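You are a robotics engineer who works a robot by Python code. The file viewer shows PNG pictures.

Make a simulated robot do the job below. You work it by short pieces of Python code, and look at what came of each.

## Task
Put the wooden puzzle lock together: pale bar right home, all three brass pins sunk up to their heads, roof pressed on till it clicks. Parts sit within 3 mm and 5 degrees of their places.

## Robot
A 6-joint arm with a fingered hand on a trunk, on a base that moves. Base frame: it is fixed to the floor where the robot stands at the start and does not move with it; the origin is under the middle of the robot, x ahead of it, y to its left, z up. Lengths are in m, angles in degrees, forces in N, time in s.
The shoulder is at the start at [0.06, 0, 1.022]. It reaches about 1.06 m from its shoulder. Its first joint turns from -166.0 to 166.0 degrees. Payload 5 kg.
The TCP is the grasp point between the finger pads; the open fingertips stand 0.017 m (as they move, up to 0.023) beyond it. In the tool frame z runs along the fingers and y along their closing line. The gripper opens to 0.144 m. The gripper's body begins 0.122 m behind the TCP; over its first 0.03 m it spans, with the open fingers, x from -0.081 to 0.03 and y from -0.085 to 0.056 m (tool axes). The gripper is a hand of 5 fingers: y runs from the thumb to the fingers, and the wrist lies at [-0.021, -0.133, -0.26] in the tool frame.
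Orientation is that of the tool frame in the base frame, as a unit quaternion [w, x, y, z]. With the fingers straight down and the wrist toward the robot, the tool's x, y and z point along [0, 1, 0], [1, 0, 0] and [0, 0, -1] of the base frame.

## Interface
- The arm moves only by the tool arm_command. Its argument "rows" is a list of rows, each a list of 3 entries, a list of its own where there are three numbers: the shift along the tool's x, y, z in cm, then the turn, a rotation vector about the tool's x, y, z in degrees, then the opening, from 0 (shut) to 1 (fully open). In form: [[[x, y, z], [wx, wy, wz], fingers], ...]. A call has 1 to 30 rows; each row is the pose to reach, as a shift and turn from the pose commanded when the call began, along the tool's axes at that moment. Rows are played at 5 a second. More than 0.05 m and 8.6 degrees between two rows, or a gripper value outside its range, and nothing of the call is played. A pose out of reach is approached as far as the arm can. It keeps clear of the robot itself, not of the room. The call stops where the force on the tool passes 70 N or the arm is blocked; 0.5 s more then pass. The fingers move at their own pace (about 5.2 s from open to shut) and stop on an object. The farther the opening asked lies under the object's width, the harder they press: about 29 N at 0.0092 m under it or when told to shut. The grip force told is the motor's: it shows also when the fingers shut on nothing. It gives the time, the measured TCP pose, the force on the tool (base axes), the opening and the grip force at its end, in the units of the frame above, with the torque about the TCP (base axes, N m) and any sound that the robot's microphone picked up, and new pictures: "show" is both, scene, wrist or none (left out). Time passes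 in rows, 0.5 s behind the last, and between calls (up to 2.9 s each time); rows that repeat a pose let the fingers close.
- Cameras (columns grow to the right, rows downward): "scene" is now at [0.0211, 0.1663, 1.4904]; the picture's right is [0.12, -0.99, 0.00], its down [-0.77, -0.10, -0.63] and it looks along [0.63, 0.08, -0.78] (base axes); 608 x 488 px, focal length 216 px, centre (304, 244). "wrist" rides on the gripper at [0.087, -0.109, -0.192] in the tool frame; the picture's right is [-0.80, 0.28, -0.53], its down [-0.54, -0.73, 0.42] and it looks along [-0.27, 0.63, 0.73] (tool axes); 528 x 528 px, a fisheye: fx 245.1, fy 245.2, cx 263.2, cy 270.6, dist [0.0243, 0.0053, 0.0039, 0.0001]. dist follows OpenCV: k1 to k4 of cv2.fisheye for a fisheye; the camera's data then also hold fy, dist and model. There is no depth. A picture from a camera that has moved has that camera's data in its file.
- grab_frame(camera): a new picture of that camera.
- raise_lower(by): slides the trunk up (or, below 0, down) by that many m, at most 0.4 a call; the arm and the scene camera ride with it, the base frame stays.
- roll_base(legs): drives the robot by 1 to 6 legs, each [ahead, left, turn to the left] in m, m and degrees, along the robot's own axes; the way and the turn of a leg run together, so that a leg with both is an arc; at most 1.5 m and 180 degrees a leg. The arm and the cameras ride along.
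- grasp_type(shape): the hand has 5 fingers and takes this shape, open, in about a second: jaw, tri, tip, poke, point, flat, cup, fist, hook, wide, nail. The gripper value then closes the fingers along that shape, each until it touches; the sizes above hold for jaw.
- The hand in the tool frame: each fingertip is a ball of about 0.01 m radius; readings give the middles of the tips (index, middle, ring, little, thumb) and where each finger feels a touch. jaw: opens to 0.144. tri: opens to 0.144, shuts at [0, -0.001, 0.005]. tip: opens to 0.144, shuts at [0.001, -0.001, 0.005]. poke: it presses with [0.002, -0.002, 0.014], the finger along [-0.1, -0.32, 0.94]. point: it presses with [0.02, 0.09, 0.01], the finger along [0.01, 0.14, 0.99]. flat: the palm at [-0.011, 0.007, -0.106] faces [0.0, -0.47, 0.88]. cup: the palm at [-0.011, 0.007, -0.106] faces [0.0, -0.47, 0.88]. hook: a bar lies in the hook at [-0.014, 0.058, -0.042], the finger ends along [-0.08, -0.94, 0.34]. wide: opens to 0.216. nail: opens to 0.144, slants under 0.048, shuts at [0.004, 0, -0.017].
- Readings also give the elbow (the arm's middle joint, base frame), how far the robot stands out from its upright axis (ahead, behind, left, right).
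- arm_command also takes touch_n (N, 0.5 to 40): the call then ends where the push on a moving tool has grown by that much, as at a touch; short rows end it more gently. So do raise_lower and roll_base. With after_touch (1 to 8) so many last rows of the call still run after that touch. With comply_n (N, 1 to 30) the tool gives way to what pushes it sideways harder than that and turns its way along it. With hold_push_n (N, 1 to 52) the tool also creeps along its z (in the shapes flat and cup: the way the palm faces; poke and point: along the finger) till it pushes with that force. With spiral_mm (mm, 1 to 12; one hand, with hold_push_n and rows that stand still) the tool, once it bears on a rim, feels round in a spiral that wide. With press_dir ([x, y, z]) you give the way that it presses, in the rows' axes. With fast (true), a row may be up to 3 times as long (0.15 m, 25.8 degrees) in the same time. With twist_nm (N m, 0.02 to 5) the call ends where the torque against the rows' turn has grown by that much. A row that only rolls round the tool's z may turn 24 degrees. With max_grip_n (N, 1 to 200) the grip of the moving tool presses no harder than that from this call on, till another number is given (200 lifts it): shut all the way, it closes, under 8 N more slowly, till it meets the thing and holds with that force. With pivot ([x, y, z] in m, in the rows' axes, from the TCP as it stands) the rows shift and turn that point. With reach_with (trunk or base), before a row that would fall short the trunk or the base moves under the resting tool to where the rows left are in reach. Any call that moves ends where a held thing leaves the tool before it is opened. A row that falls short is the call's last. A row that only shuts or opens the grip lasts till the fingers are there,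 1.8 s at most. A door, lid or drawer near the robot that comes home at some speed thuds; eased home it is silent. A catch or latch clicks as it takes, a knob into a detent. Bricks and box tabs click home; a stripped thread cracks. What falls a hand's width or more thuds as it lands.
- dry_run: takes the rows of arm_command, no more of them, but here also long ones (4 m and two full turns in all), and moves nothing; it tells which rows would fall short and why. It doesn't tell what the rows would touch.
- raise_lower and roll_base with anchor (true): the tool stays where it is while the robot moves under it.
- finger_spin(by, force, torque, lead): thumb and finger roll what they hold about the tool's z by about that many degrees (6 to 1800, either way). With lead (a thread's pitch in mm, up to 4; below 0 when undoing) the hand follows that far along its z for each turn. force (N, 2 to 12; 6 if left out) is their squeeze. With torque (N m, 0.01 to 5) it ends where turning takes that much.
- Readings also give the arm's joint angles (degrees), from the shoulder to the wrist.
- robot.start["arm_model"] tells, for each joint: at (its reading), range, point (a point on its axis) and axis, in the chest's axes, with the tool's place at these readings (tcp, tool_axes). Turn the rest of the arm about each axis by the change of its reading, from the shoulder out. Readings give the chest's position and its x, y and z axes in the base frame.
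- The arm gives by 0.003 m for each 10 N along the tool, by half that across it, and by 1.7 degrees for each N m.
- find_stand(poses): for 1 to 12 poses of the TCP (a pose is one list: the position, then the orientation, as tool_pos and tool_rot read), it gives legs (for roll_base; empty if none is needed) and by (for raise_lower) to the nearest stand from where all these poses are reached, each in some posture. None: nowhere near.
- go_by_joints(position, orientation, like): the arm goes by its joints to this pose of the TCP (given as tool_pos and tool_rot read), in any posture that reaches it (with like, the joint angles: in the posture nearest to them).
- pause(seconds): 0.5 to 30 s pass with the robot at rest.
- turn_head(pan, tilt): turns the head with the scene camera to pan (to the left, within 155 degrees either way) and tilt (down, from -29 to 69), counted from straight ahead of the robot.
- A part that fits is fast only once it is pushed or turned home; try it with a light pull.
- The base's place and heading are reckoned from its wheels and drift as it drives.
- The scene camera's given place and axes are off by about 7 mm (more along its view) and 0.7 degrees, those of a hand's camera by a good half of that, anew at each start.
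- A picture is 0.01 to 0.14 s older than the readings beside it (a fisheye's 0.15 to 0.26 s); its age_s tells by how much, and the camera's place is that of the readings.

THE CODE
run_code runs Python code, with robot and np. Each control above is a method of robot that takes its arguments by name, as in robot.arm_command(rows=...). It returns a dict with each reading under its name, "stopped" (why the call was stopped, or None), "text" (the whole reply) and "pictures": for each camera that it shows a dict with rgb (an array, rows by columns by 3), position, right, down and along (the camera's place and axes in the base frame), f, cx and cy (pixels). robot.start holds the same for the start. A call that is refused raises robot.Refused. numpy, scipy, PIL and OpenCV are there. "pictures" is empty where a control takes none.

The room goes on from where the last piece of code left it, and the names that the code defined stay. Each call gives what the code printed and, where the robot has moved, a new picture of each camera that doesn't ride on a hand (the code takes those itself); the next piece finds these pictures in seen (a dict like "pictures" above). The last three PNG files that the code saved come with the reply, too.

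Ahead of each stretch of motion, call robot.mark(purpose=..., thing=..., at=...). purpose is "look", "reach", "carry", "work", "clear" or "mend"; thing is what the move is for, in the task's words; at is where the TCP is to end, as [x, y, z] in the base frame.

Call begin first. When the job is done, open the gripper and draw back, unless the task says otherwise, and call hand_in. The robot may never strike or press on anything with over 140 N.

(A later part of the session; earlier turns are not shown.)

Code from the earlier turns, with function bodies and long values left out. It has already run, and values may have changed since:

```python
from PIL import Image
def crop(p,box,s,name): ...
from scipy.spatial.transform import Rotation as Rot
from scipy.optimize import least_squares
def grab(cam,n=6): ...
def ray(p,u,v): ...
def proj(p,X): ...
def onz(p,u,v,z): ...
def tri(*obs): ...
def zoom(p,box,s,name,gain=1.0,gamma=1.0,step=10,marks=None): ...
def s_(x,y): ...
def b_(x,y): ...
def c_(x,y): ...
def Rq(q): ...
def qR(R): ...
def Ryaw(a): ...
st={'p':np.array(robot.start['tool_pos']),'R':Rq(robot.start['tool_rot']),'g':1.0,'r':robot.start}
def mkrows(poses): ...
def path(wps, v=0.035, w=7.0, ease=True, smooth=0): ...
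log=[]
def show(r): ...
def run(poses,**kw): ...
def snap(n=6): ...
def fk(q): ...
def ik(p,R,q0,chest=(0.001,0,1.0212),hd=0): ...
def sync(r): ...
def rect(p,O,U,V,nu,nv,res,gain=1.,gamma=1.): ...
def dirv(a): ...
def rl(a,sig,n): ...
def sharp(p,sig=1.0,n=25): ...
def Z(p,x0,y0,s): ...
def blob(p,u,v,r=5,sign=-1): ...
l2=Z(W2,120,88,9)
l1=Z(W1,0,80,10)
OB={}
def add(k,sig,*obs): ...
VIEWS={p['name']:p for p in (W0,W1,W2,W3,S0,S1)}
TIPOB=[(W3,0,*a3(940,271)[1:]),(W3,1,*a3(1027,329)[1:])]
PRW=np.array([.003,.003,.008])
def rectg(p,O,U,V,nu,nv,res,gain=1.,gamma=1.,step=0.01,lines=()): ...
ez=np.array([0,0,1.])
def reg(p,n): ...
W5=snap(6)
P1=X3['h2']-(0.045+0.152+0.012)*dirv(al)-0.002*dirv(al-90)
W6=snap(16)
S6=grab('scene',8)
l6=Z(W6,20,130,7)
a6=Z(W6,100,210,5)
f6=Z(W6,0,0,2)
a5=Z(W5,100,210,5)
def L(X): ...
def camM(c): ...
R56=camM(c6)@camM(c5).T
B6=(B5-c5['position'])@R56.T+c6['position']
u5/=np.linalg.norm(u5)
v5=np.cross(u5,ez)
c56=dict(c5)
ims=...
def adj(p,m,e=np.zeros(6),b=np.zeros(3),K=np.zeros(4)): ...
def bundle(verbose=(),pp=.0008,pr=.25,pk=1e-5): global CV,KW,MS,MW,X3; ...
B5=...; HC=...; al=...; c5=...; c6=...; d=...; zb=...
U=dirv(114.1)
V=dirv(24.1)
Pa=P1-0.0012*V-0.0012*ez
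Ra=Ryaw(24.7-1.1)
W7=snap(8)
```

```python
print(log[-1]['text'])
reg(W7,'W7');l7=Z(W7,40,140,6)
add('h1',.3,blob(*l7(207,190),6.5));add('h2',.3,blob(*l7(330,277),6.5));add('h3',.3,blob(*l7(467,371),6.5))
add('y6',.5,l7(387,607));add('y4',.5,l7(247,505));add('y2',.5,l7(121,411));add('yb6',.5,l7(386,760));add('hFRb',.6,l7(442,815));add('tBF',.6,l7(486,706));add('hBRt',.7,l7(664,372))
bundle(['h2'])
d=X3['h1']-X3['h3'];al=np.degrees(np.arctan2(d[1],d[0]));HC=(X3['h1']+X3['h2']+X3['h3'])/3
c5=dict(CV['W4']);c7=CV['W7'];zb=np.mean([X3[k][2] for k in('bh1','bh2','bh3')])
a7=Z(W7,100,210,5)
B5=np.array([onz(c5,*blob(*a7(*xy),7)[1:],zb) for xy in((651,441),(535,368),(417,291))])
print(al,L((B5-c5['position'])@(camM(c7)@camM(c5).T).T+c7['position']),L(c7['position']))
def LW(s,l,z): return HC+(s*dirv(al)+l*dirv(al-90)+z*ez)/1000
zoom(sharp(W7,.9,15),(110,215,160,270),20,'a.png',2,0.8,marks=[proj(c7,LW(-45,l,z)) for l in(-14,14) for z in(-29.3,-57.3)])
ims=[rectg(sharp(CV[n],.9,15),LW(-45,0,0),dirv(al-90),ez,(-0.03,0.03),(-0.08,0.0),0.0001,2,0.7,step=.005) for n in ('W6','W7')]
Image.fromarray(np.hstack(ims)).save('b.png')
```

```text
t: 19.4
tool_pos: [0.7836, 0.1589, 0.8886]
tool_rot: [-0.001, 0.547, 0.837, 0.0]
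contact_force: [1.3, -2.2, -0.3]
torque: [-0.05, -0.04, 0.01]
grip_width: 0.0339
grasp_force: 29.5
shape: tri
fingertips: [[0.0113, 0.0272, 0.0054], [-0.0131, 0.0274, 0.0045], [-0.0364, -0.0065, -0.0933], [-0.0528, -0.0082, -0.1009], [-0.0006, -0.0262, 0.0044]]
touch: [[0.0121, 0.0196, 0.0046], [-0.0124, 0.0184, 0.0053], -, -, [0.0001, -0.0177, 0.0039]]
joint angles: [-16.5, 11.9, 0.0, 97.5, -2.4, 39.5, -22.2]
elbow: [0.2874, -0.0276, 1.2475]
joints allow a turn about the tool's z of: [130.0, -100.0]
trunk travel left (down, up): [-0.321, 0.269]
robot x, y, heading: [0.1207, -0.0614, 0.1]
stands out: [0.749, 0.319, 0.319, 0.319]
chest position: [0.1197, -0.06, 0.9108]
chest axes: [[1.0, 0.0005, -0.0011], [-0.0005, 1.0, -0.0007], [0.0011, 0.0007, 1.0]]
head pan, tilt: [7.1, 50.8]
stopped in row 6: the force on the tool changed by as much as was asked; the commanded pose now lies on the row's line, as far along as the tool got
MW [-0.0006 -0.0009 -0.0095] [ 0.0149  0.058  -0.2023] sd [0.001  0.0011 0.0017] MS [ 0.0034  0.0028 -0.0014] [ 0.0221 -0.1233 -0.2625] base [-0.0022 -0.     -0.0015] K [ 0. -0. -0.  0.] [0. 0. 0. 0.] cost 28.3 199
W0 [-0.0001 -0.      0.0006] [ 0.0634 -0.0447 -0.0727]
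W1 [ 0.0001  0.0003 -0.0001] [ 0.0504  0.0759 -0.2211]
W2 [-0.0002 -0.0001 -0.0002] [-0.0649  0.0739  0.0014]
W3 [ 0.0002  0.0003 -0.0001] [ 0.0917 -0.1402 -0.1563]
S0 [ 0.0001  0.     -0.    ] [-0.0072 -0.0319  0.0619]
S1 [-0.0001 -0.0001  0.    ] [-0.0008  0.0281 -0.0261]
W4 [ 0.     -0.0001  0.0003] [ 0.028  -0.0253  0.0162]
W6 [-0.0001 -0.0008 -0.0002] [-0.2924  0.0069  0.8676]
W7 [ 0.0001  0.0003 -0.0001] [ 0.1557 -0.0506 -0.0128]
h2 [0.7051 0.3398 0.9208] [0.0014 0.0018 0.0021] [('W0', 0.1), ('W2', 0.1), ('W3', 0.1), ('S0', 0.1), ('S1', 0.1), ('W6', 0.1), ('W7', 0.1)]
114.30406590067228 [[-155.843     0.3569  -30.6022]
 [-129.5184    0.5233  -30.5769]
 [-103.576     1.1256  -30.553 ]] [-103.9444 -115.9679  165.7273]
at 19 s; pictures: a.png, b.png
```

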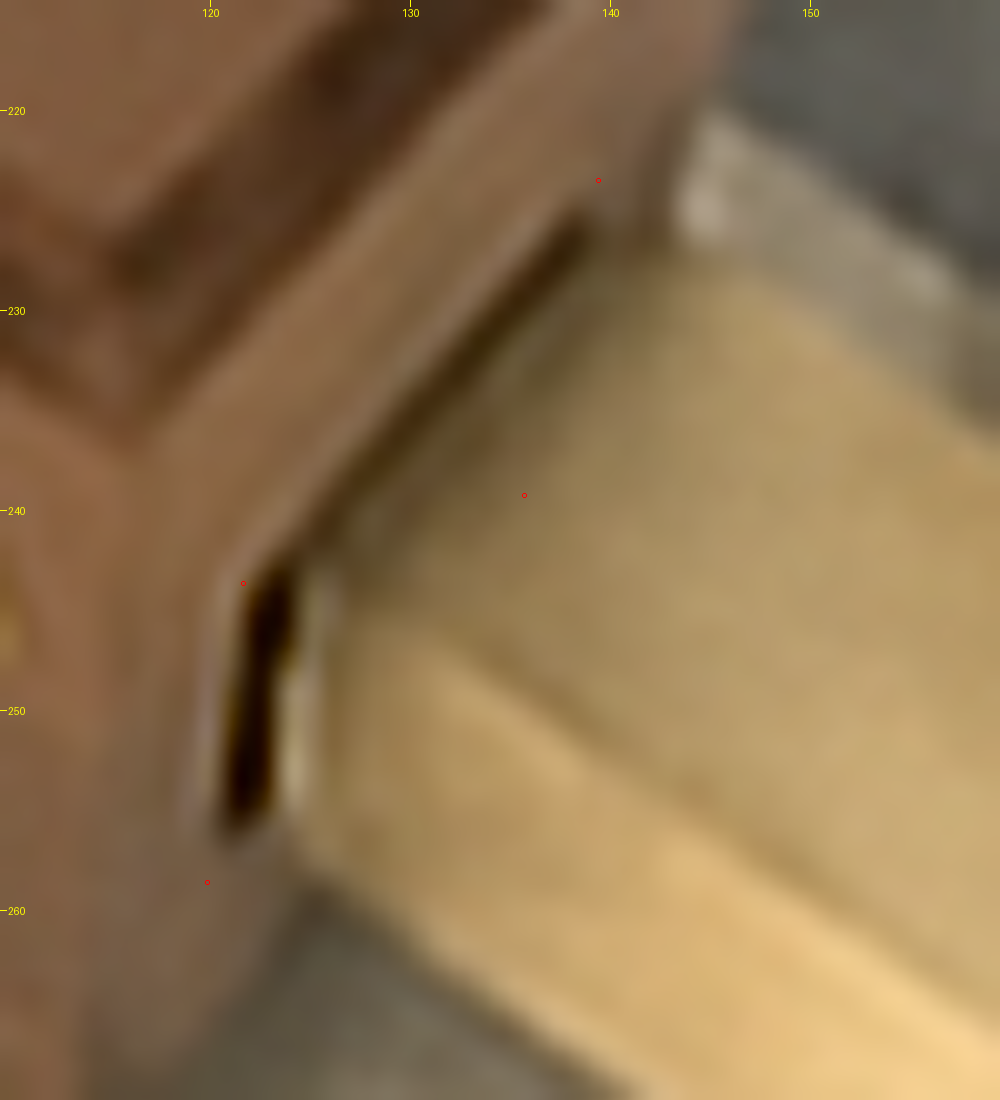

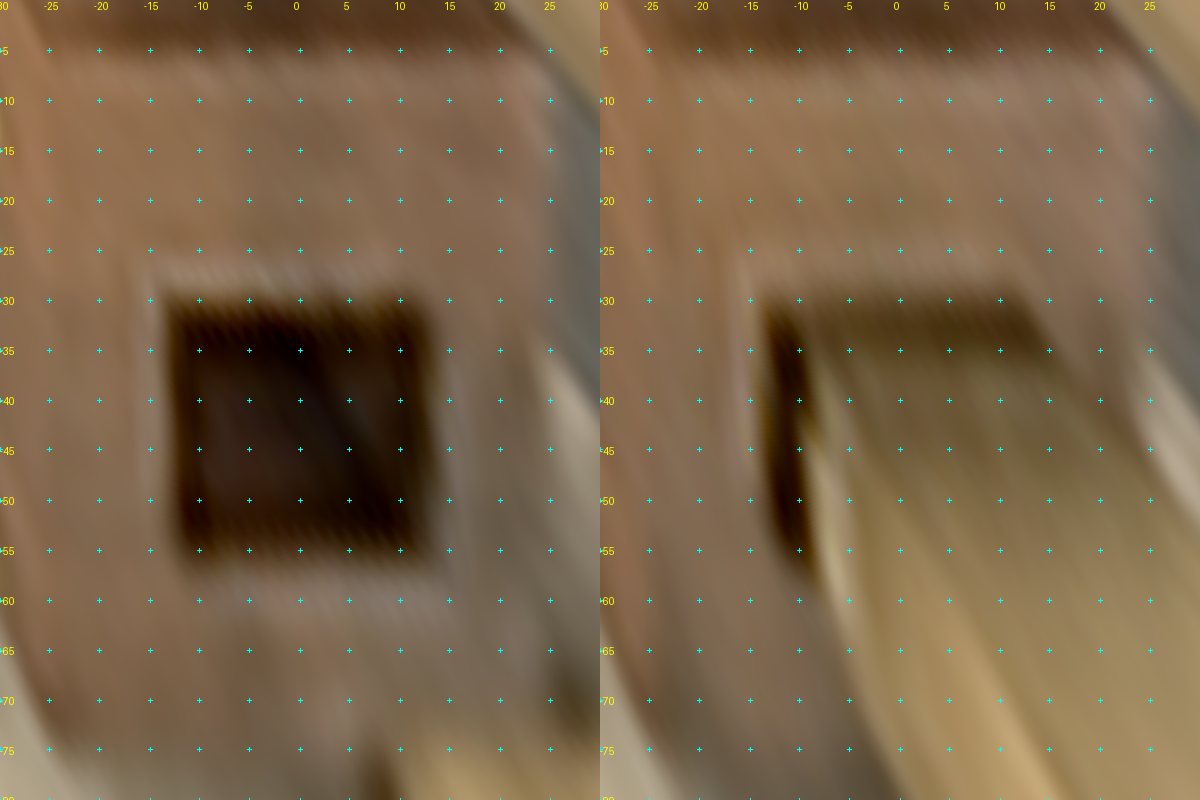

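```python
LK=['h1','h2','h3','y2','y4','y6','yb6']
def ycent(p,u,v,r=7):
    a=p['f32'];
    for it in range(3):
        ui,vi=int(round(u)),int(round(v));R=r+4
        yy,xx=np.mgrid[vi-R:vi+R+1,ui-R:ui+R+1];pa=a[yy,xx];w=pa[...,0]+pa[...,1]-1.5*pa[...,2]
        lo=np.percentile(w,30);w=(w-lo)/(w[R-1:R+2,R-1:R+2].max()-lo)
        from scipy.ndimage import label
        lb,n=label(w>0.35);w=np.clip(w-.35,0,.3)*(lb==lb[R,R])
        u=(w*xx).sum()/w.sum();v=(w*yy).sum()/w.sum()
    return p,u,v
def locate(p,keys=('h1','h2','h3','y2','y4','y6','yb6'),pr=.5,pp=.0015):
    c=adj(p,MW);ob=[]
    for k in keys:
        u,v=proj(c,X3[k]);dist=np.linalg.norm(X3[k]-c['position'])
        ob.append((blob(p,u,v,245*0.0045/dist+2) if k[0]=='h' else ycent(p,u,v))[1:])
    ob=np.array(ob);X=np.array([X3[k] for k in keys])
    f=lambda e:np.r_[((proj(adj(p,MW,e),X)-ob)/0.3).ravel(),e[:3]/pp,e[3:]/np.radians(pr)]
    s=least_squares(f,np.zeros(6),x_scale=.001,loss='soft_l1');print('locate',s.x[:3],np.degrees(s.x[3:]),(s.fun[:-6]*.3).round(1))
    return adj(p,MW,s.x)
def barpose(W):
    c=locate(W);a=Z(W,100,210,5)
    B5=np.array([onz(c5,*blob(*a(*xy),7)[1:],zb) for xy in((651,441),(535,368),(417,291))])
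    B=L((B5-c5['position'])@(camM(c)@camM(c5).T).T+c['position']);print(B);k=np.polyfit(B[:,0],B[:,1],1);print('slope',np.degrees(k[0]),'tip',B[1,0]+85,np.polyval(k,B[1,0]+85));return c
barpose(W6);barpose(W7)
Pb=st['p']-0.0015*V+0.0012*ez-0.0005*U;Rb=Rot.from_euler('z',0.4,degrees=True)*st['R']
r=run([(Pb,Rb,.17)])
W8=snap(8);c8=barpose(W8)
ims=[rectg(sharp(c,.9,15),LW(-45,0,0),dirv(al-90),ez,(-0.03,0.03),(-0.08,0.0),0.0001,2,0.7,step=.005) for c in (c7,c8)]
Image.fromarray(np.hstack(ims)).save('b.png')
```

```text
code26:11: RuntimeWarning: invalid value encountered in scalar divide
  u=(w*xx).sum()/w.sum();v=(w*yy).sum()/w.sum()
Traceback (most recent call last):
  File "code26", line 26, in <module>
    barpose(W6);barpose(W7)
    ~~~~~~~^^^^
  File "code26", line 23, in barpose
    c=locate(W);a=Z(W,100,210,5)
  File "code26", line 17, in locate
    ob.append((blob(p,u,v,245*0.0045/dist+2) if k[0]=='h' else ycent(p,u,v))[1:])
                                                               ~~~~~^^^^^^^
  File "code26", line 6, in ycent
    ui,vi=int(round(u)),int(round(v));R=r+4
              ~~~~~^^^
ValueError: cannot convert float NaN to integer
at 19 s; pictures: none, as the robot has not moved
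```

```python
def locate(p,stages=(('h1','h2','h3'),('h1','h2','h3','y2','y4','y6','yb6')),pr=.5,pp=.0015):
    e=np.zeros(6)
    for keys in stages:
        c=adj(p,MW,e);ob=[]
        for k in keys:
            u,v=proj(c,X3[k]);dist=np.linalg.norm(X3[k]-c['position'])
            ob.append((blob(p,u,v,245*0.0045/dist+2) if k[0]=='h' else ycent(p,u,v))[1:])
        ob=np.array(ob);X=np.array([X3[k] for k in keys])
        f=lambda e:np.r_[((proj(adj(p,MW,e),X)-ob)/0.3).ravel(),e[:3]/pp,e[3:]/np.radians(pr)]
        s=least_squares(f,np.zeros(6),x_scale=.001,loss='soft_l1');e=s.x
    print('locate',s.x[:3],np.degrees(s.x[3:]),(s.fun[:-6]*.3).round(1))
    c=adj(p,MW,s.x);c['ob']=dict(zip(keys,ob));return c
for k in('y2','y4','y6','yb6'):
    OB[k]=[(*ycent(p,u,v,7 if p['name'] in('W6','W7') else 3),.35) if p['name'] in('W6','W7') else (p,u,v,s) for p,u,v,s in OB[k]]
bundle(['h2','y2','y4','y6','yb6'])
d=X3['h1']-X3['h3'];al=np.degrees(np.arctan2(d[1],d[0]));HC=(X3['h1']+X3['h2']+X3['h3'])/3;c5=dict(CV['W4']);zb=np.mean([X3[k][2] for k in('bh1','bh2','bh3')])
barpose(W6);c7=barpose(W7)
Pb=st['p']-0.0015*V+0.0012*ez-0.0005*U;Rb=Rot.from_euler('z',0.4,degrees=True)*st['R']
r=run([(Pb,Rb,.17)])
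W8=snap(8);c8=barpose(W8)
ims=[rectg(sharp(c,.9,15),LW(-45,0,0),dirv(al-90),ez,(-0.03,0.03),(-0.08,0.0),0.0001,2,0.7,step=.005) for c in (c7,c8)]
Image.fromarray(np.hstack(ims)).save('b.png')
```

```text
MW [-0.0006 -0.0009 -0.0094] [ 0.0174  0.057  -0.1929] sd [0.001  0.0011 0.0017] MS [ 0.0034  0.0027 -0.0015] [ 0.0179 -0.1253 -0.2634] base [-0.0022 -0.0001 -0.0014] K [ 0. -0. -0.  0.] [0. 0. 0. 0.] cost 28.8 199
W0 [-0.0001 -0.      0.0006] [ 0.0631 -0.0429 -0.0684]
W1 [ 0.0001  0.0004 -0.0001] [ 0.0521  0.081  -0.2167]
W2 [-0.0002 -0.0001 -0.0002] [-0.068   0.0733 -0.001 ]
W3 [ 0.0002  0.0003 -0.0001] [ 0.0896 -0.1415 -0.1593]
S0 [ 0.0001  0.     -0.    ] [-0.0061 -0.0328  0.0608]
S1 [-0.0001 -0.0001  0.    ] [-0.0019  0.0295 -0.0248]
W4 [ 0.     -0.0001  0.0003] [ 0.0276 -0.0264  0.0155]
W6 [-0.0001 -0.0009 -0.0001] [-0.2718  0.0057  0.8694]
W7 [ 0.0001  0.0004 -0.0002] [ 0.1531 -0.0593 -0.0168]
h2 [0.7052 0.3399 0.9208] [0.0014 0.0018 0.0021] [('W0', 0.1), ('W2', 0.1), ('W3', 0.1), ('S0', 0.1), ('S1', 0.1), ('W6', 0.1), ('W7', 0.1)]
y6 [0.6965 0.2995 0.8985] [0.0013 0.0015 0.0022] [('W0', 0.3), ('W2', 0.8), ('W1', 0.0), ('S1', 0.3), ('S0', 0.3), ('W6', 0.2), ('W7', 0.1)]
y4 [0.6854 0.3237 0.8989] [0.0014 0.0018 0.0022] [('W0', 0.1), ('W2', 0.2), ('S1', 0.1), ('S0', 0.1), ('W6', 0.1), ('W7', 0.0)]
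y2 [0.6742 0.3478 0.8994] [0.0014 0.002  0.0023] [('W0', 0.1), ('W2', 0.2), ('S1', 0.1), ('S0', 0.2), ('W6', 0.1), ('W7', 0.1)]
yb6 [0.6964 0.2996 0.8507] [0.0014 0.0016 0.0024] [('W0', 0.1), ('W2', 0.4), ('W1', 0.2), ('W6', 0.1), ('W7', 0.1)]
locate [-0.0003 -0.0013  0.0004] [-0.2746 -0.0236  0.8731] [-0.2 -0.1  0.  -0.   0.  -0.  -0.   0.   0.   0.   0.1  0.  -0.   0. ]
[[-169.9655   -0.1452  -27.7395]
 [-143.7755   -0.6657  -27.7518]
 [-117.8511   -1.2755  -27.7634]]
slope -1.2425381968745859 tip -58.77549056915649 -2.540729693322546
locate [ 0.0001  0.0004 -0.0003] [ 0.1753 -0.0696 -0.0428] [ 0.   0.  -0.1 -0.   0.   0.   0.1 -0.   0.  -0.  -0.   0.  -0.  -0.1]
[[-155.806     0.4509  -30.75  ]
 [-129.4831    0.6155  -30.7197]
 [-103.5416    1.2159  -30.6906]]
slope 0.8375368317591829 tip -44.48306701131958 2.00514141883917
t 20.0 stop None pos [0.7807, 0.1583, 0.8913] ypr [23.92  0.06  0.1 ] F [1.4, -0.3, -0.9] T [-0.07, -0.02, -0.07] w 0.0339 gf 29.3
  tips [[0.0113, 0.0272, 0.0054], [-0.0114, 0.0258, 0.0042], [-0.0364, -0.0065, -0.0933], [-0.0528, -0.0082, -0.1009], [0.0008, -0.0268, 0.0039]] J [-16.4, 11.5, 0.0, 97.7, -2.2, 39.8, -22.9]
   touch [[0.0119, 0.0204, 0.0052], [-0.0119, 0.0179, 0.0051], None, None, [0.0009, -0.0176, 0.004]]
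   joints allow a turn about the tool's z of [130.0, -100.0]
locate [-0.0002  0.0008 -0.0008] [ 0.1169  0.0082 -0.1207] [ 0.1  0.  -0.2 -0.1 -0.   0.1  0.1  0.  -0.  -0.1 -0.1  0.   0.  -0. ]
[[-155.4457   -0.8353  -29.4273]
 [-129.2621   -0.228   -29.4513]
 [-103.2106    0.1293  -29.4739]]
slope 1.0583035460012171 tip -44.26207446286193 1.2595171451396776
at 20 s; pictures: scene, b.png
```

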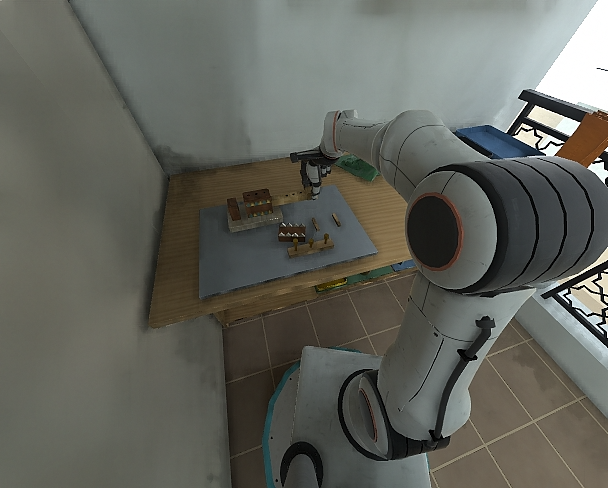

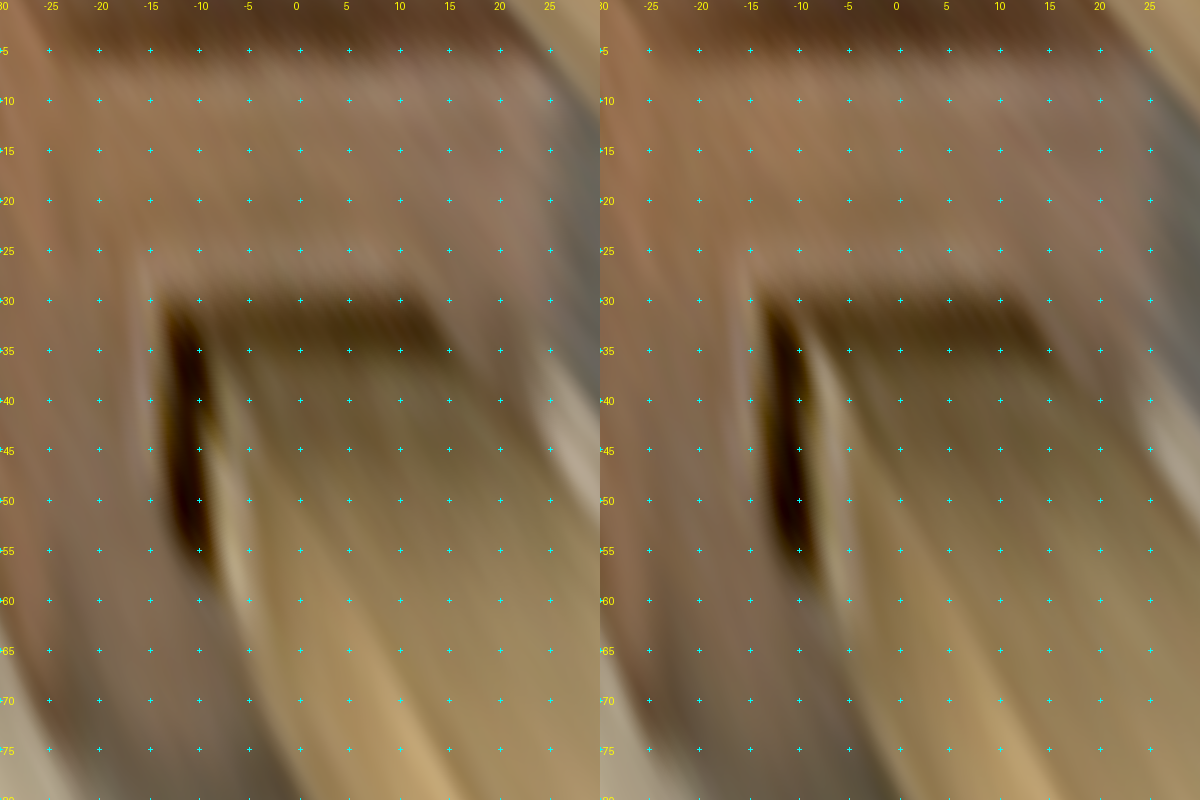

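```python
Pb=st['p']-0.002*U
r=run([(Pb,Rb,.17)])
W9=snap(12);c9=barpose(W9)
def edges(W,ss=(-70,-50,-30,0,25)):
    c=dict(c5);c['f32']=W['f32']
    return rectg(sharp(c,.9,10),B5.mean(0),-u5,v5,(-0.095,0.06),(-0.032,0.02),0.00014,1.4,0.9)
B5=np.array([onz(c5,*blob(*a5(*xy),7)[1:],zb) for xy in((651,441),(535,368),(417,291))])
Image.fromarray(np.vstack([edges(W) for W in (W5,W8,W9)])).save('a.png')
ims=[rectg(sharp(c,.9,15),LW(-45,0,0),dirv(al-90),ez,(-0.03,0.03),(-0.08,0.0),0.0001,2,0.7,step=.005) for c in (c8,c9)]
Image.fromarray(np.hstack(ims)).save('b.png')
```

```text
t 20.8 stop None pos [0.7825, 0.1563, 0.8909] ypr [24.18  0.1  -0.06] F [0.4, -0.3, -0.4] T [0.0, 0.02, -0.02] w 0.0336 gf 29.3
  tips [[0.012, 0.0266, 0.0052], [-0.0113, 0.0275, 0.0052], [-0.0364, -0.0065, -0.0933], [-0.0528, -0.0082, -0.1009], [-0.0004, -0.0266, 0.0045]] J [-16.2, 11.7, 0.0, 97.5, -1.9, 40.0, -23.6]
   touch [[0.0117, 0.0196, 0.0047], [-0.0121, 0.0198, 0.0044], None, None, [-0.0002, -0.0176, 0.0038]]
   joints allow a turn about the tool's z of [130.0, -100.0]
locate [-0.0006  0.0013 -0.0012] [0.1115 0.0329 0.0295] [ 0.1  0.1 -0.2 -0.  -0.   0.1  0.1 -0.   0.  -0.1 -0.1  0.   0.1 -0. ]
[[-156.7688   -2.0515  -29.2554]
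 [-130.8647   -2.0114  -29.2989]
 [-104.7948   -2.1231  -29.3415]]
slope -0.07912257763931764 tip -45.86473618663632 -2.179321522266397
at 21 s; pictures: scene, a.png, b.png
```

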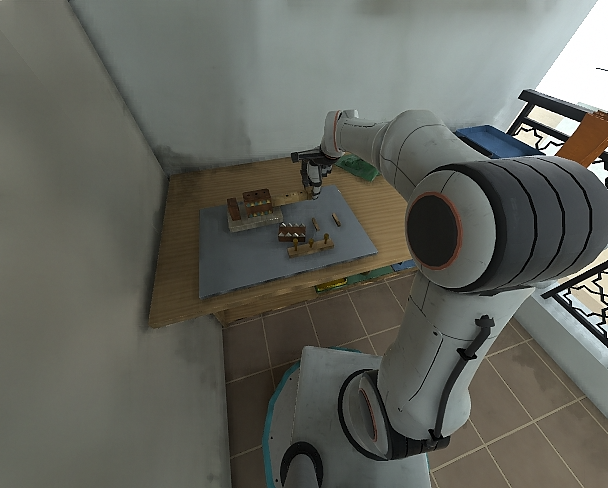

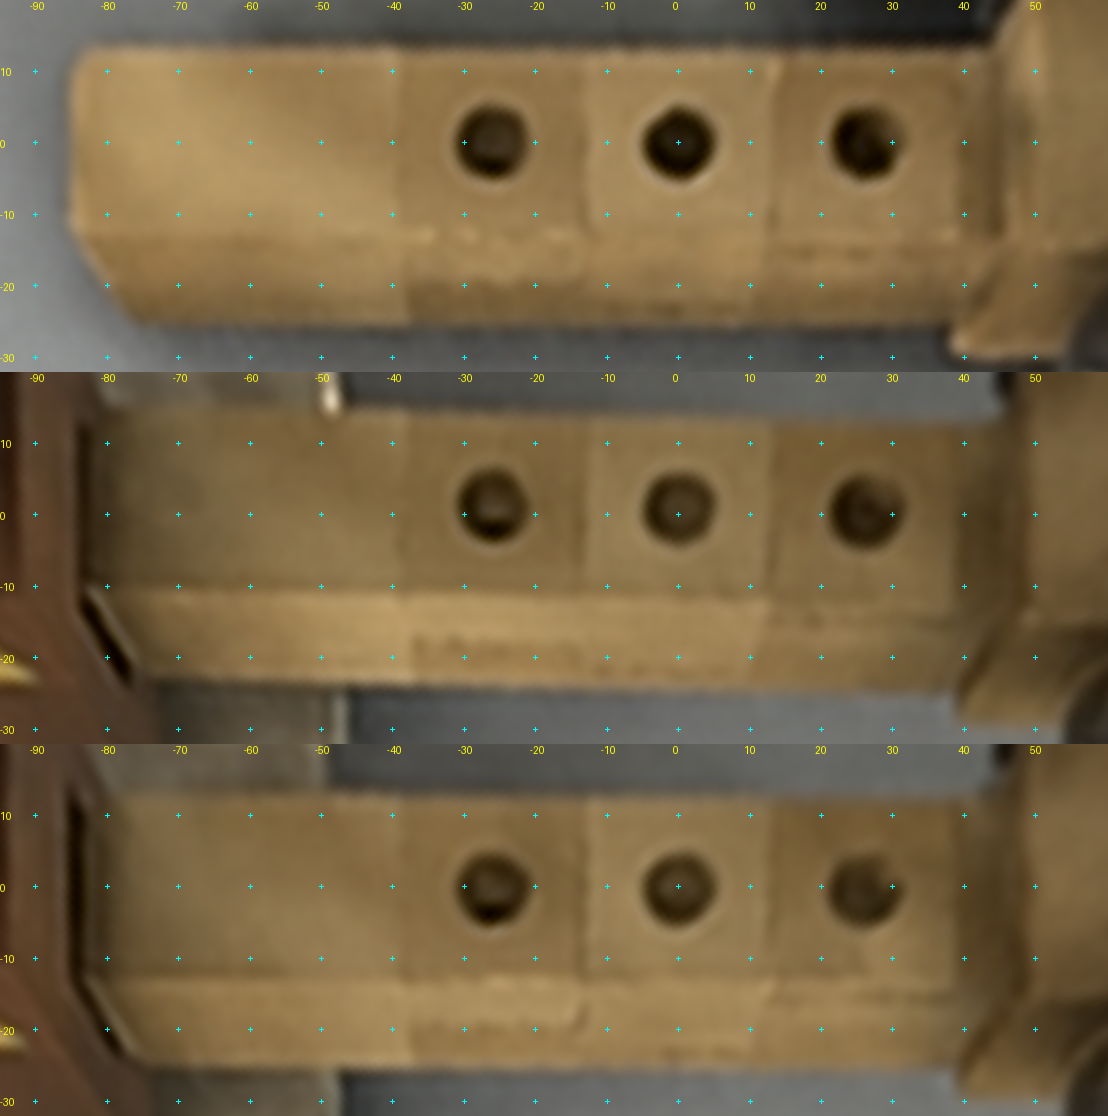

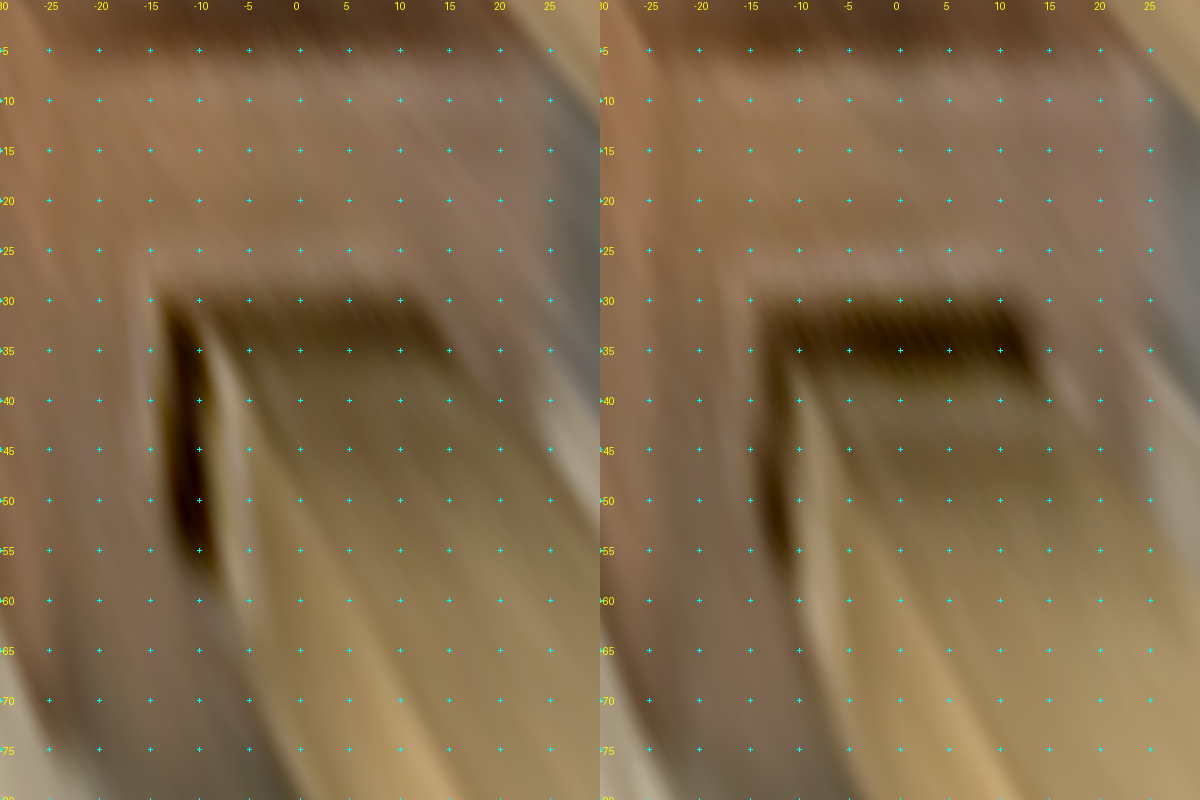

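```python
Pc=st['p']+0.0015*V
r=run([(Pc+s*U,Rb,.17) for s in (0,0.001,0.003,0.006,0.010,0.015,0.02,0.025)],touch_n=5)
W10=snap(8);c10=barpose(W10)
zoom(W10,(40,140,230,310),6,'c.png',1.7,0.85)
```

```text
t 22.9 stop None pos [0.7736, 0.1796, 0.8914] ypr [24.18  0.1  -0.06] F [-0.6, -0.7, -0.7] T [-0.01, 0.02, -0.01] w 0.0335 gf 29.2
  tips [[0.012, 0.0266, 0.0052], [-0.0113, 0.0275, 0.0052], [-0.0364, -0.0065, -0.0933], [-0.0528, -0.0082, -0.1009], [-0.0004, -0.0266, 0.0045]] J [-18.9, 11.4, 0.0, 97.9, -4.6, 39.5, -18.8]
   touch [[0.0123, 0.02, 0.0049], [-0.0122, 0.0183, 0.0051], None, None, [0.0, -0.0187, 0.004]]
   joints allow a turn about the tool's z of [130.0, -110.0]
locate [0.     0.0001 0.0006] [ 0.2251 -0.0938 -0.0716] [ 0.2  0.  -0.2 -0.1  0.1  0.  -0.  -0.  -0.   0.1 -0.   0.   0.  -0. ]
[[-133.2934   -0.9143  -29.3079]
 [-107.3711   -0.9295  -29.327 ]
 [ -81.0984   -0.9943  -29.3461]]
slope -0.08801554619518767 tip -22.371116572593976 -1.076423272905904
at 23 s; pictures: scene, c.png
```

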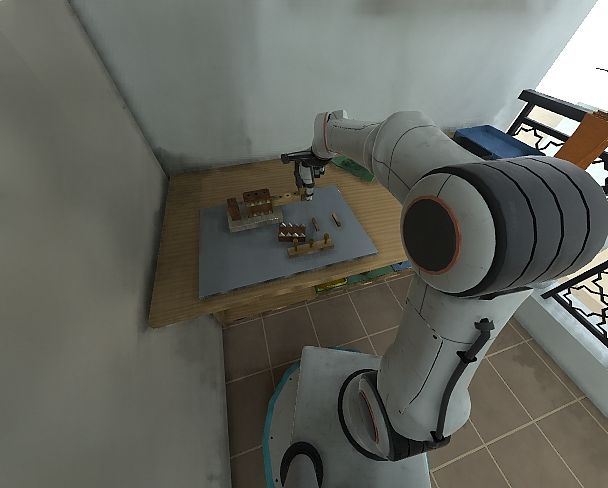

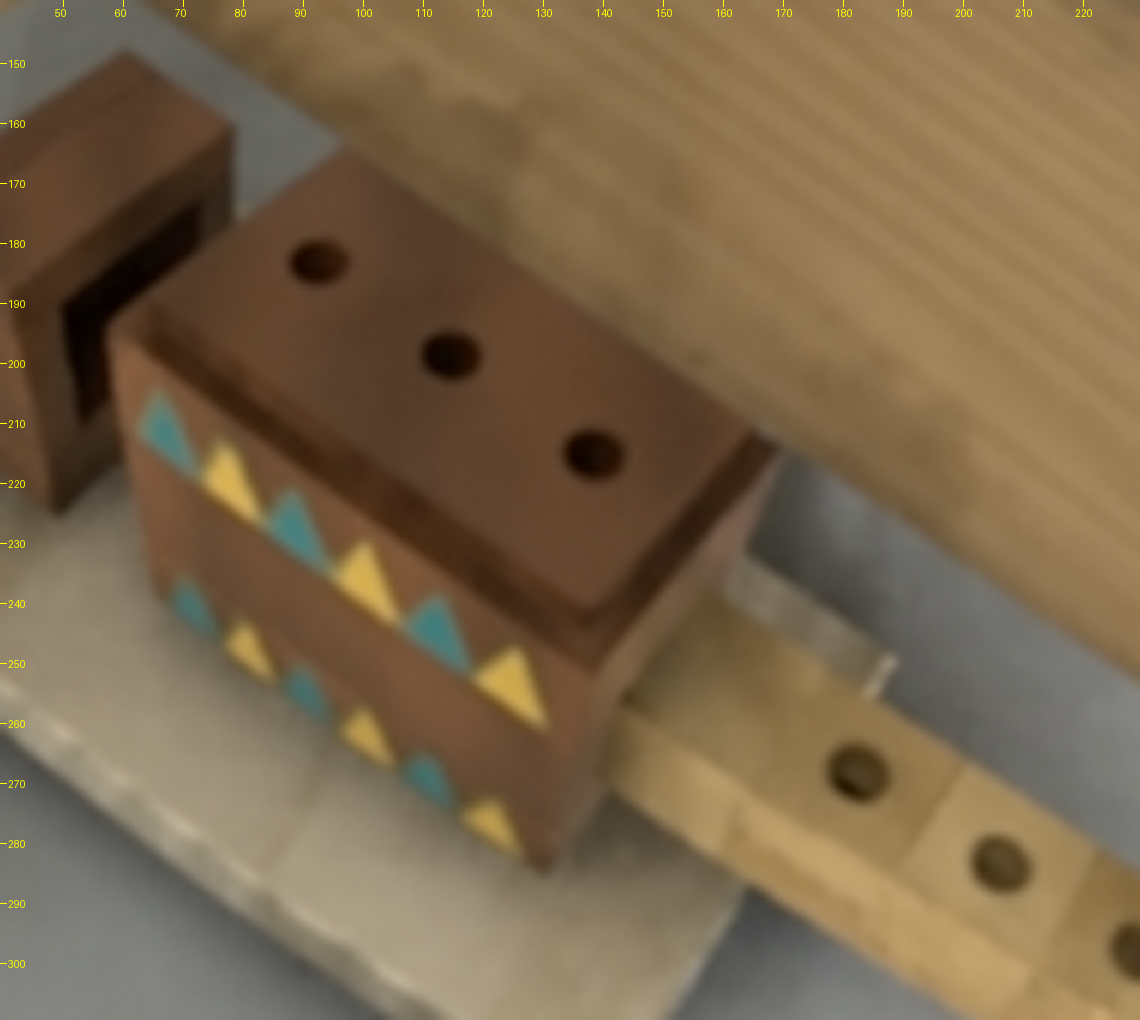

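```python
U=dirv(114.25);V=dirv(24.25)
Pc=st['p']+0.0005*V-0.0003*ez
robot.mark(purpose='work',thing='pale bar',at=(Pc+0.1075*U).tolist())
ss=list(np.arange(0.005,0.1001,0.005))+[0.103,0.105,0.107,0.109,0.111,0.113]
r=run([(Pc+s*U,Rb,.17) for s in ss],touch_n=7)
print((np.array(r['tool_pos'])-Pc)@U)
W11=snap(12)
zoom(W11,(100,180,310,390),5,'c.png',1.7,0.85)
c11=locate(W11)
```

```text
t 26.2 stop stopped in row 14: the force on the tool changed by as much as was asked; the commanded pose now lies on the row's line, as far along as the tool got pos [0.7495, 0.2335, 0.8902] ypr [24.18  0.16  0.03] F [0.4, 2.8, -4.5] T [0.06, -0.08, 0.01] w 0.0328 gf 27.2
  tips [[0.0125, 0.0274, 0.0052], [-0.0124, 0.0266, 0.005], [-0.0364, -0.0065, -0.0933], [-0.0528, -0.0082, -0.1009], [-0.0004, -0.0266, 0.0045]] J [-25.4, 11.2, 0.0, 98.3, -11.2, 38.8, -7.8]
   touch [[0.0127, 0.0203, 0.0054], [-0.0133, 0.0205, 0.0049], None, None, [-0.0006, -0.0184, 0.0042]]
   joints allow a turn about the tool's z of [120.0, -110.0]
   stopped in row 14 the force on the tool changed by as much as was asked; the commanded pose now lies on the row's line, as far along as the tool got
0.05952303843121075
locate [-0.0005  0.0005 -0.001 ] [0.3496 0.2298 0.0502] [ 0.1  0.1 -0.1 -0.1  0.6  0.1 -0.1  0.2 -0.1  0.  -0.4 -0.2  0.1 -0.1]
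at 26 s; pictures: scene, c.png
```

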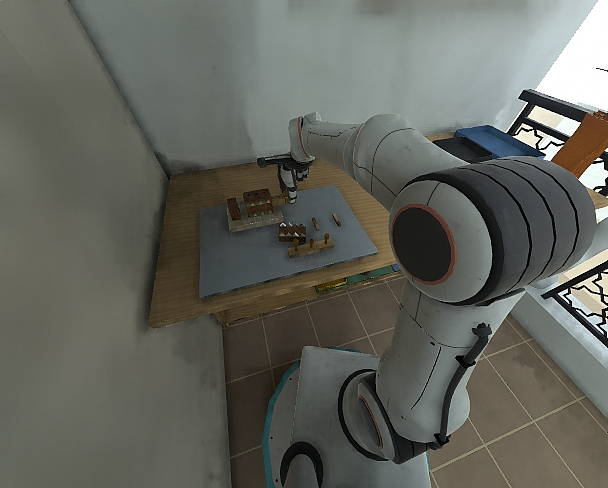

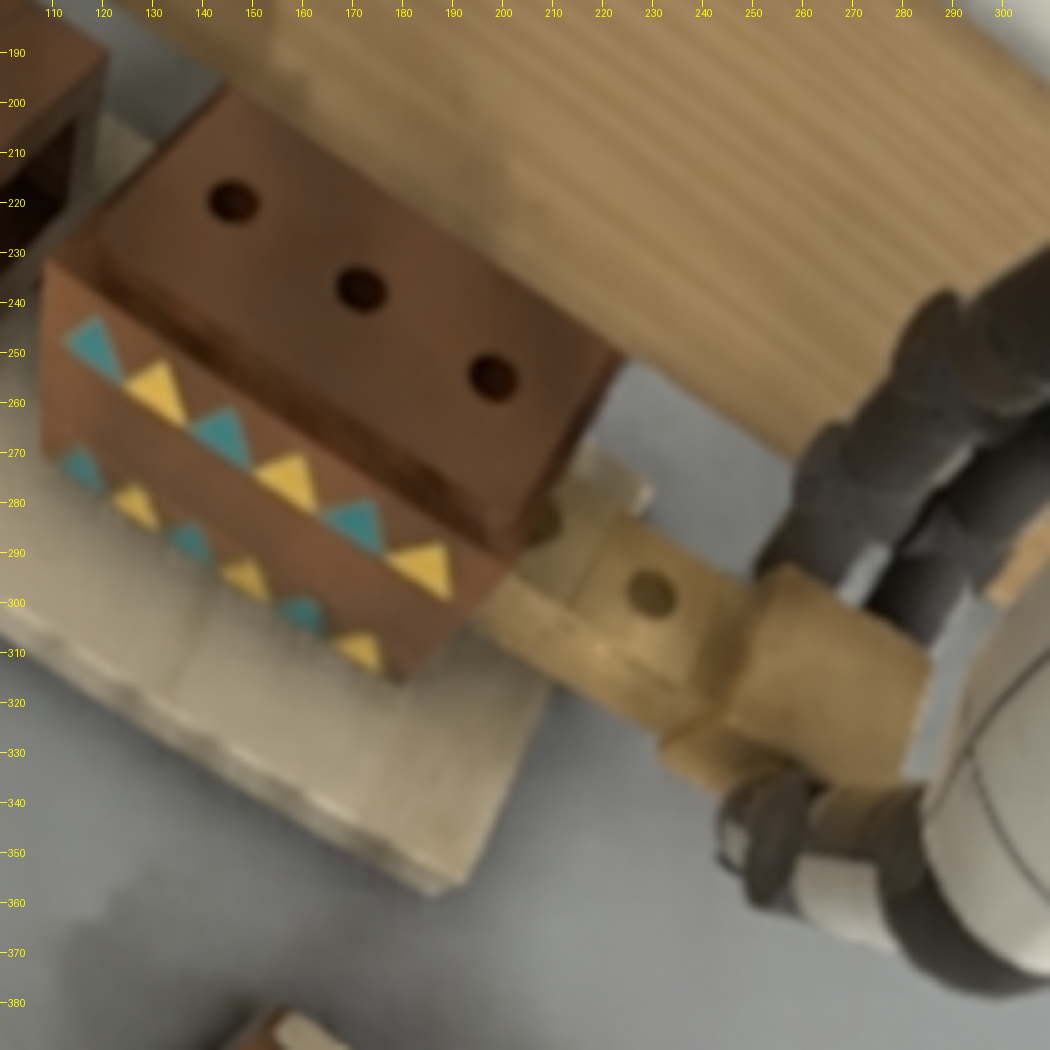

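```python
Pc=st['p']+0.0003*V-0.0014*ez;Rb=st['R']
robot.mark(purpose='work',thing='pale bar',at=(Pc+0.048*U).tolist())
ss=[0.002]+list(np.arange(0.006,0.042,0.005))+[0.044,0.046,0.048,0.050,0.052,0.054]
r=run([(Pc+s*U,Rb,.17) for s in ss],touch_n=12)
print((np.array(r['tool_pos'])-Pc)@U)
W12=snap(12)
zoom(W12,(100,180,310,390),5,'c.png',1.7,0.85)
c12=locate(W12)
```

```text
t 29.5 stop None pos [0.7324, 0.2785, 0.8887] ypr [23.92  0.03 -0.16] F [7.7, -6.7, -2.5] T [0.03, -0.1, -0.05] w 0.0322 gf 24.5
  tips [[0.0123, 0.0268, 0.0051], [-0.0124, 0.0266, 0.005], [-0.0364, -0.0065, -0.0933], [-0.0528, -0.0082, -0.1009], [-0.0005, -0.0256, 0.0042]] J [-31.3, 11.9, 0.0, 97.6, -18.2, 39.4, 2.4]
   touch [[0.0129, 0.0205, 0.0039], [-0.0124, 0.0199, 0.0046], None, None, [-0.0009, -0.0175, 0.0045]]
   joints allow a turn about the tool's z of [110.0, -120.0]
0.048052584340659475
locate [-0.0006 -0.001  -0.0008] [ 0.4154  0.1868 -0.0928] [ 0.1  0.2  0.  -0.   0.7  0.3 -0.4  0.1 -0.2 -0.1  0.1 -0.4 -0.1 -0.2]
at 29 s; pictures: scene, c.png
```

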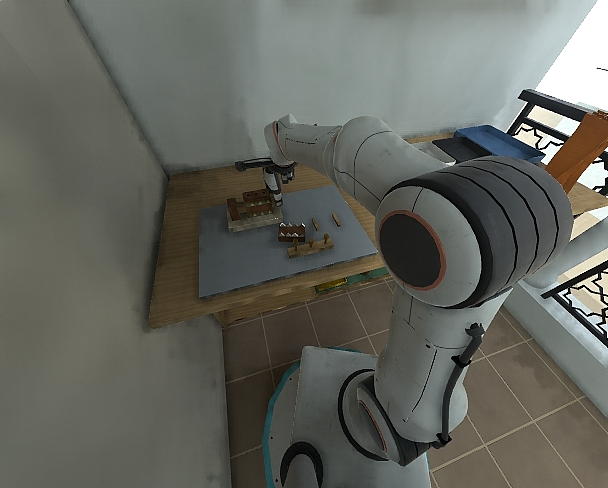

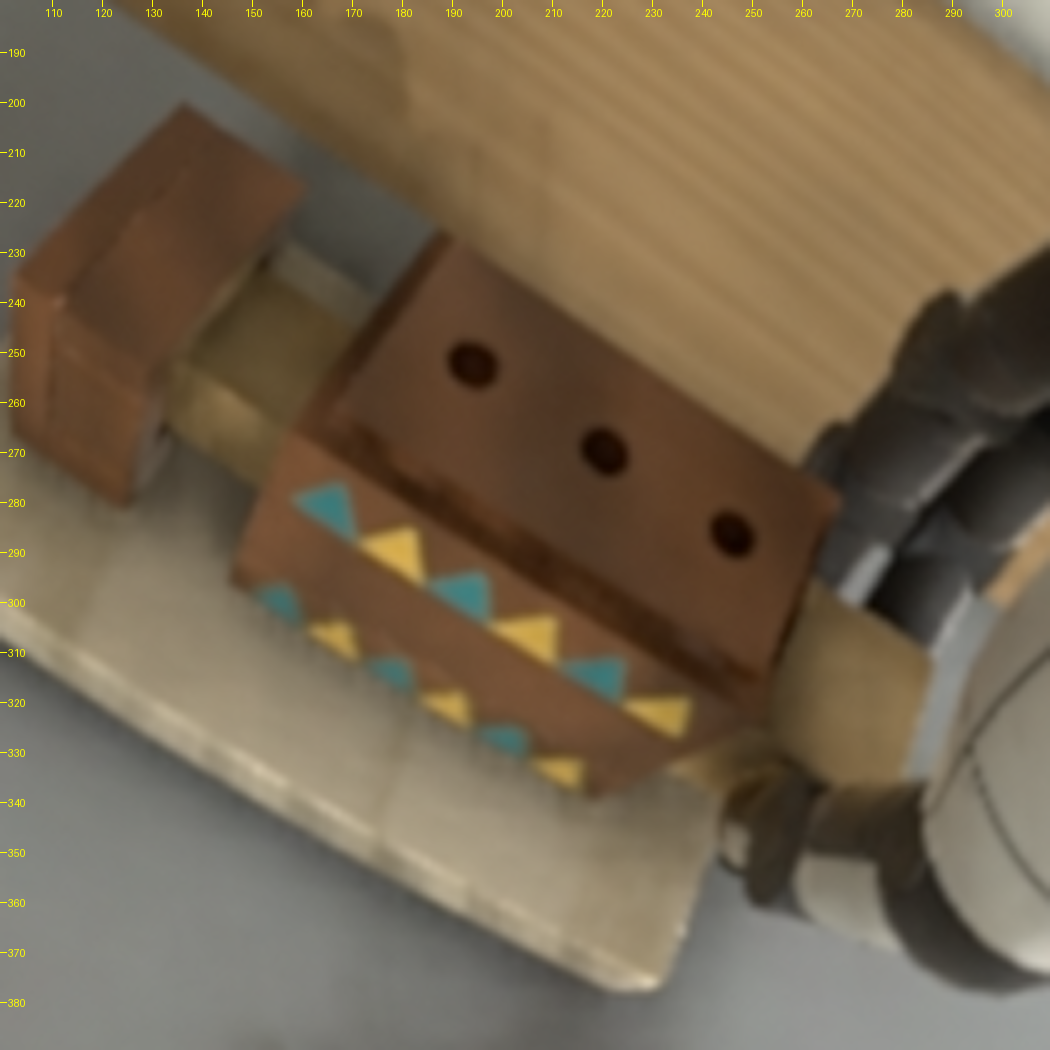

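```python
print(L((B5-c5['position'])@(camM(c12)@camM(c5).T).T+c12['position']),L(c12['position']))
ims=[rectg(c12,LW(0,0,-22),-dirv(al),dirv(al-90),(-0.1,0.1),(-0.035,0.035),0.00017,1.8,0.8),edges(W12),edges(W10)]
Image.fromarray(np.vstack([i[:,:1100] if k else i[:,-1100:] for k,i in enumerate(ims)])).save('b.png')
zoom(W12,(0,0,528,528),2,'a.png',1.3,0.9,step=50)
```

```text
[[-24.8314   1.0561 -32.0672]
 [  1.1555   0.9344 -31.9826]
 [ 27.4844   1.1446 -31.8977]] [  25.33   -115.4032  164.3566]
at 29 s; pictures: b.png, a.png
```

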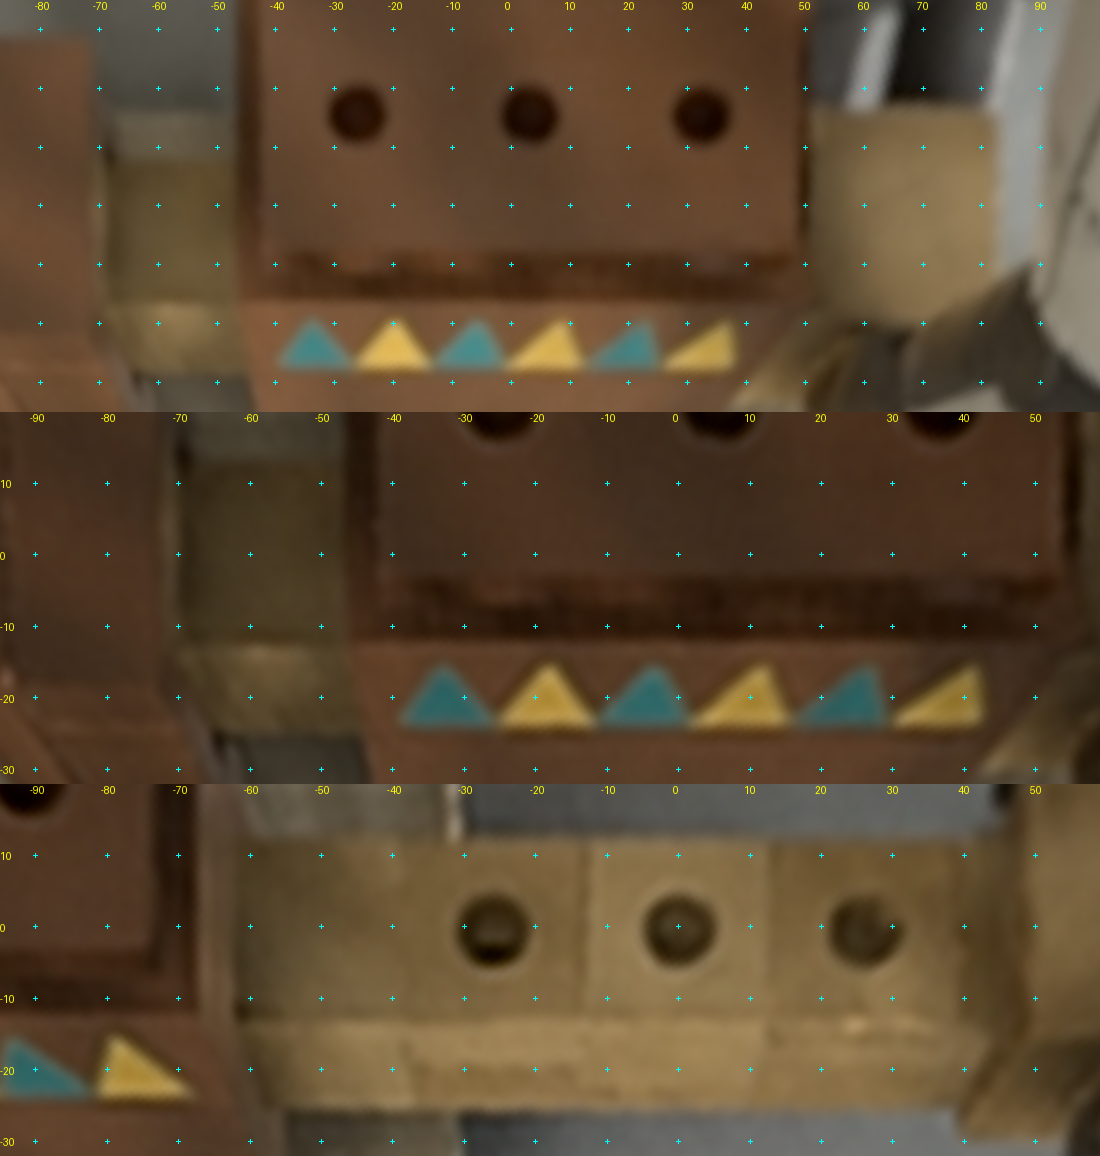

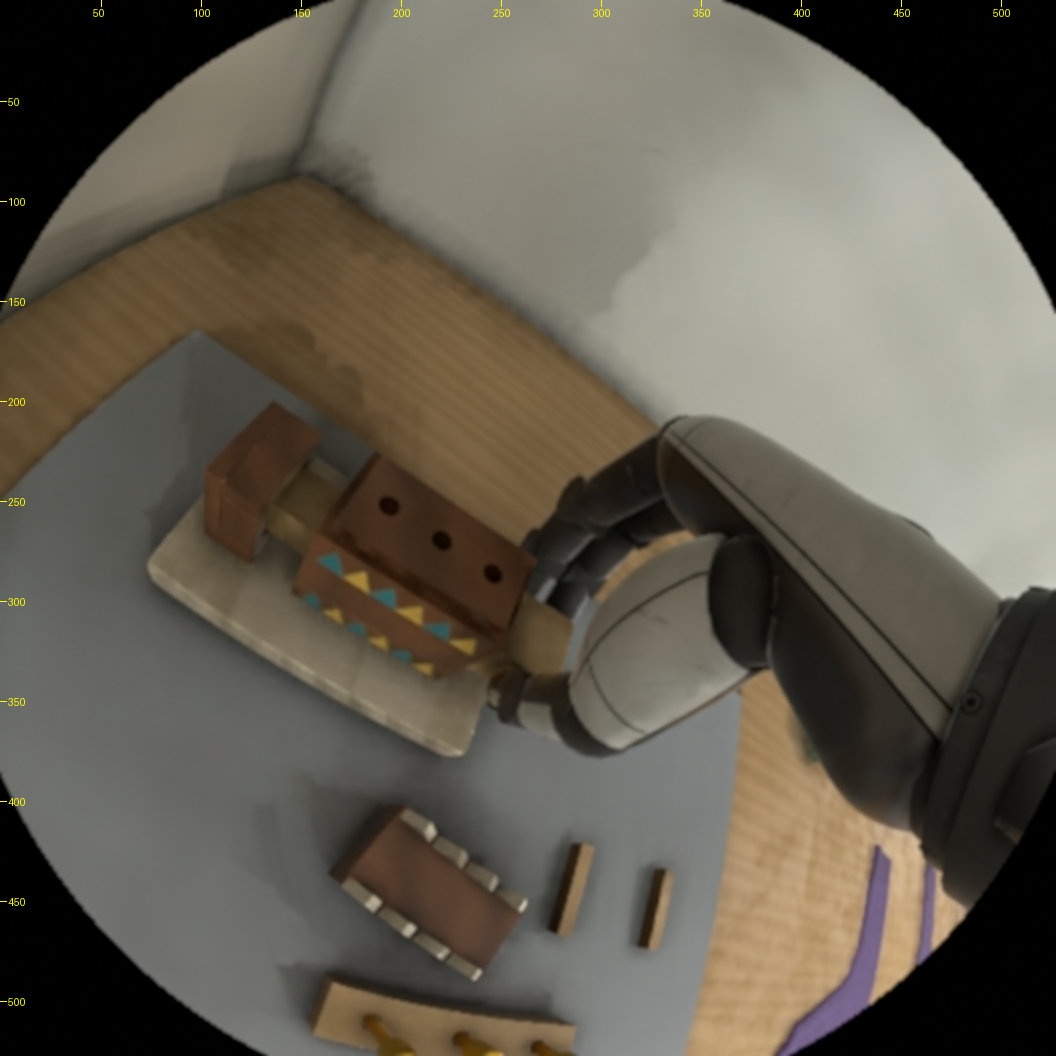

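```python
Pc=st['p'].copy()
robot.mark(purpose='clear',thing='pale bar',at=(Pc-0.014*U+0.06*ez).tolist())
r=run([(Pc-0.003*U,Rb,.25),(Pc-0.004*U,Rb,.29),(Pc-0.006*U,Rb,.33),(Pc-0.008*U+0.002*ez,Rb,.37),(Pc-0.010*U+0.008*ez,Rb,.41),(Pc-0.012*U+0.022*ez,Rb,.45),(Pc-0.014*U+0.04*ez,Rb,.49),(Pc-0.016*U+0.055*ez-0.003*V,Rb,.53),(Pc-0.016*U+0.06*ez-0.01*V,Rb,.56)])
W13=snap(10)
zoom(W13,(100,180,330,410),5,'c.png',1.7,0.85)
zoom(W13,(120,370,320,528),5,'a.png',1.5,0.85)
c13=locate(W13)
```

```text
t 31.7 stop None pos [0.725, 0.2629, 0.95] ypr [23.92 -0.03  0.16] F [0.0, 0.3, -0.1] T [0.02, -0.02, 0.0] w 0.0791 gf 0.1
  tips [[0.0119, 0.0508, 0.0059], [-0.0125, 0.0503, 0.0057], [-0.0343, -0.0104, -0.0795], [-0.051, -0.0119, -0.0881], [-0.0006, -0.0506, 0.0048]] J [-29.7, 8.2, 0.0, 93.7, -17.7, 48.1, -4.1]
   joints allow a turn about the tool's z of [110.0, -110.0]
locate [ 0.0004 -0.0002 -0.0012] [ 0.4684 -0.0721 -0.35  ] [ 0.1  0.2  0.1  0.   0.5  0.2 -0.1  0.1 -0.3 -0.2 -0.3 -0.4  0.  -0.1]
at 32 s; pictures: scene, c.png, a.png
```

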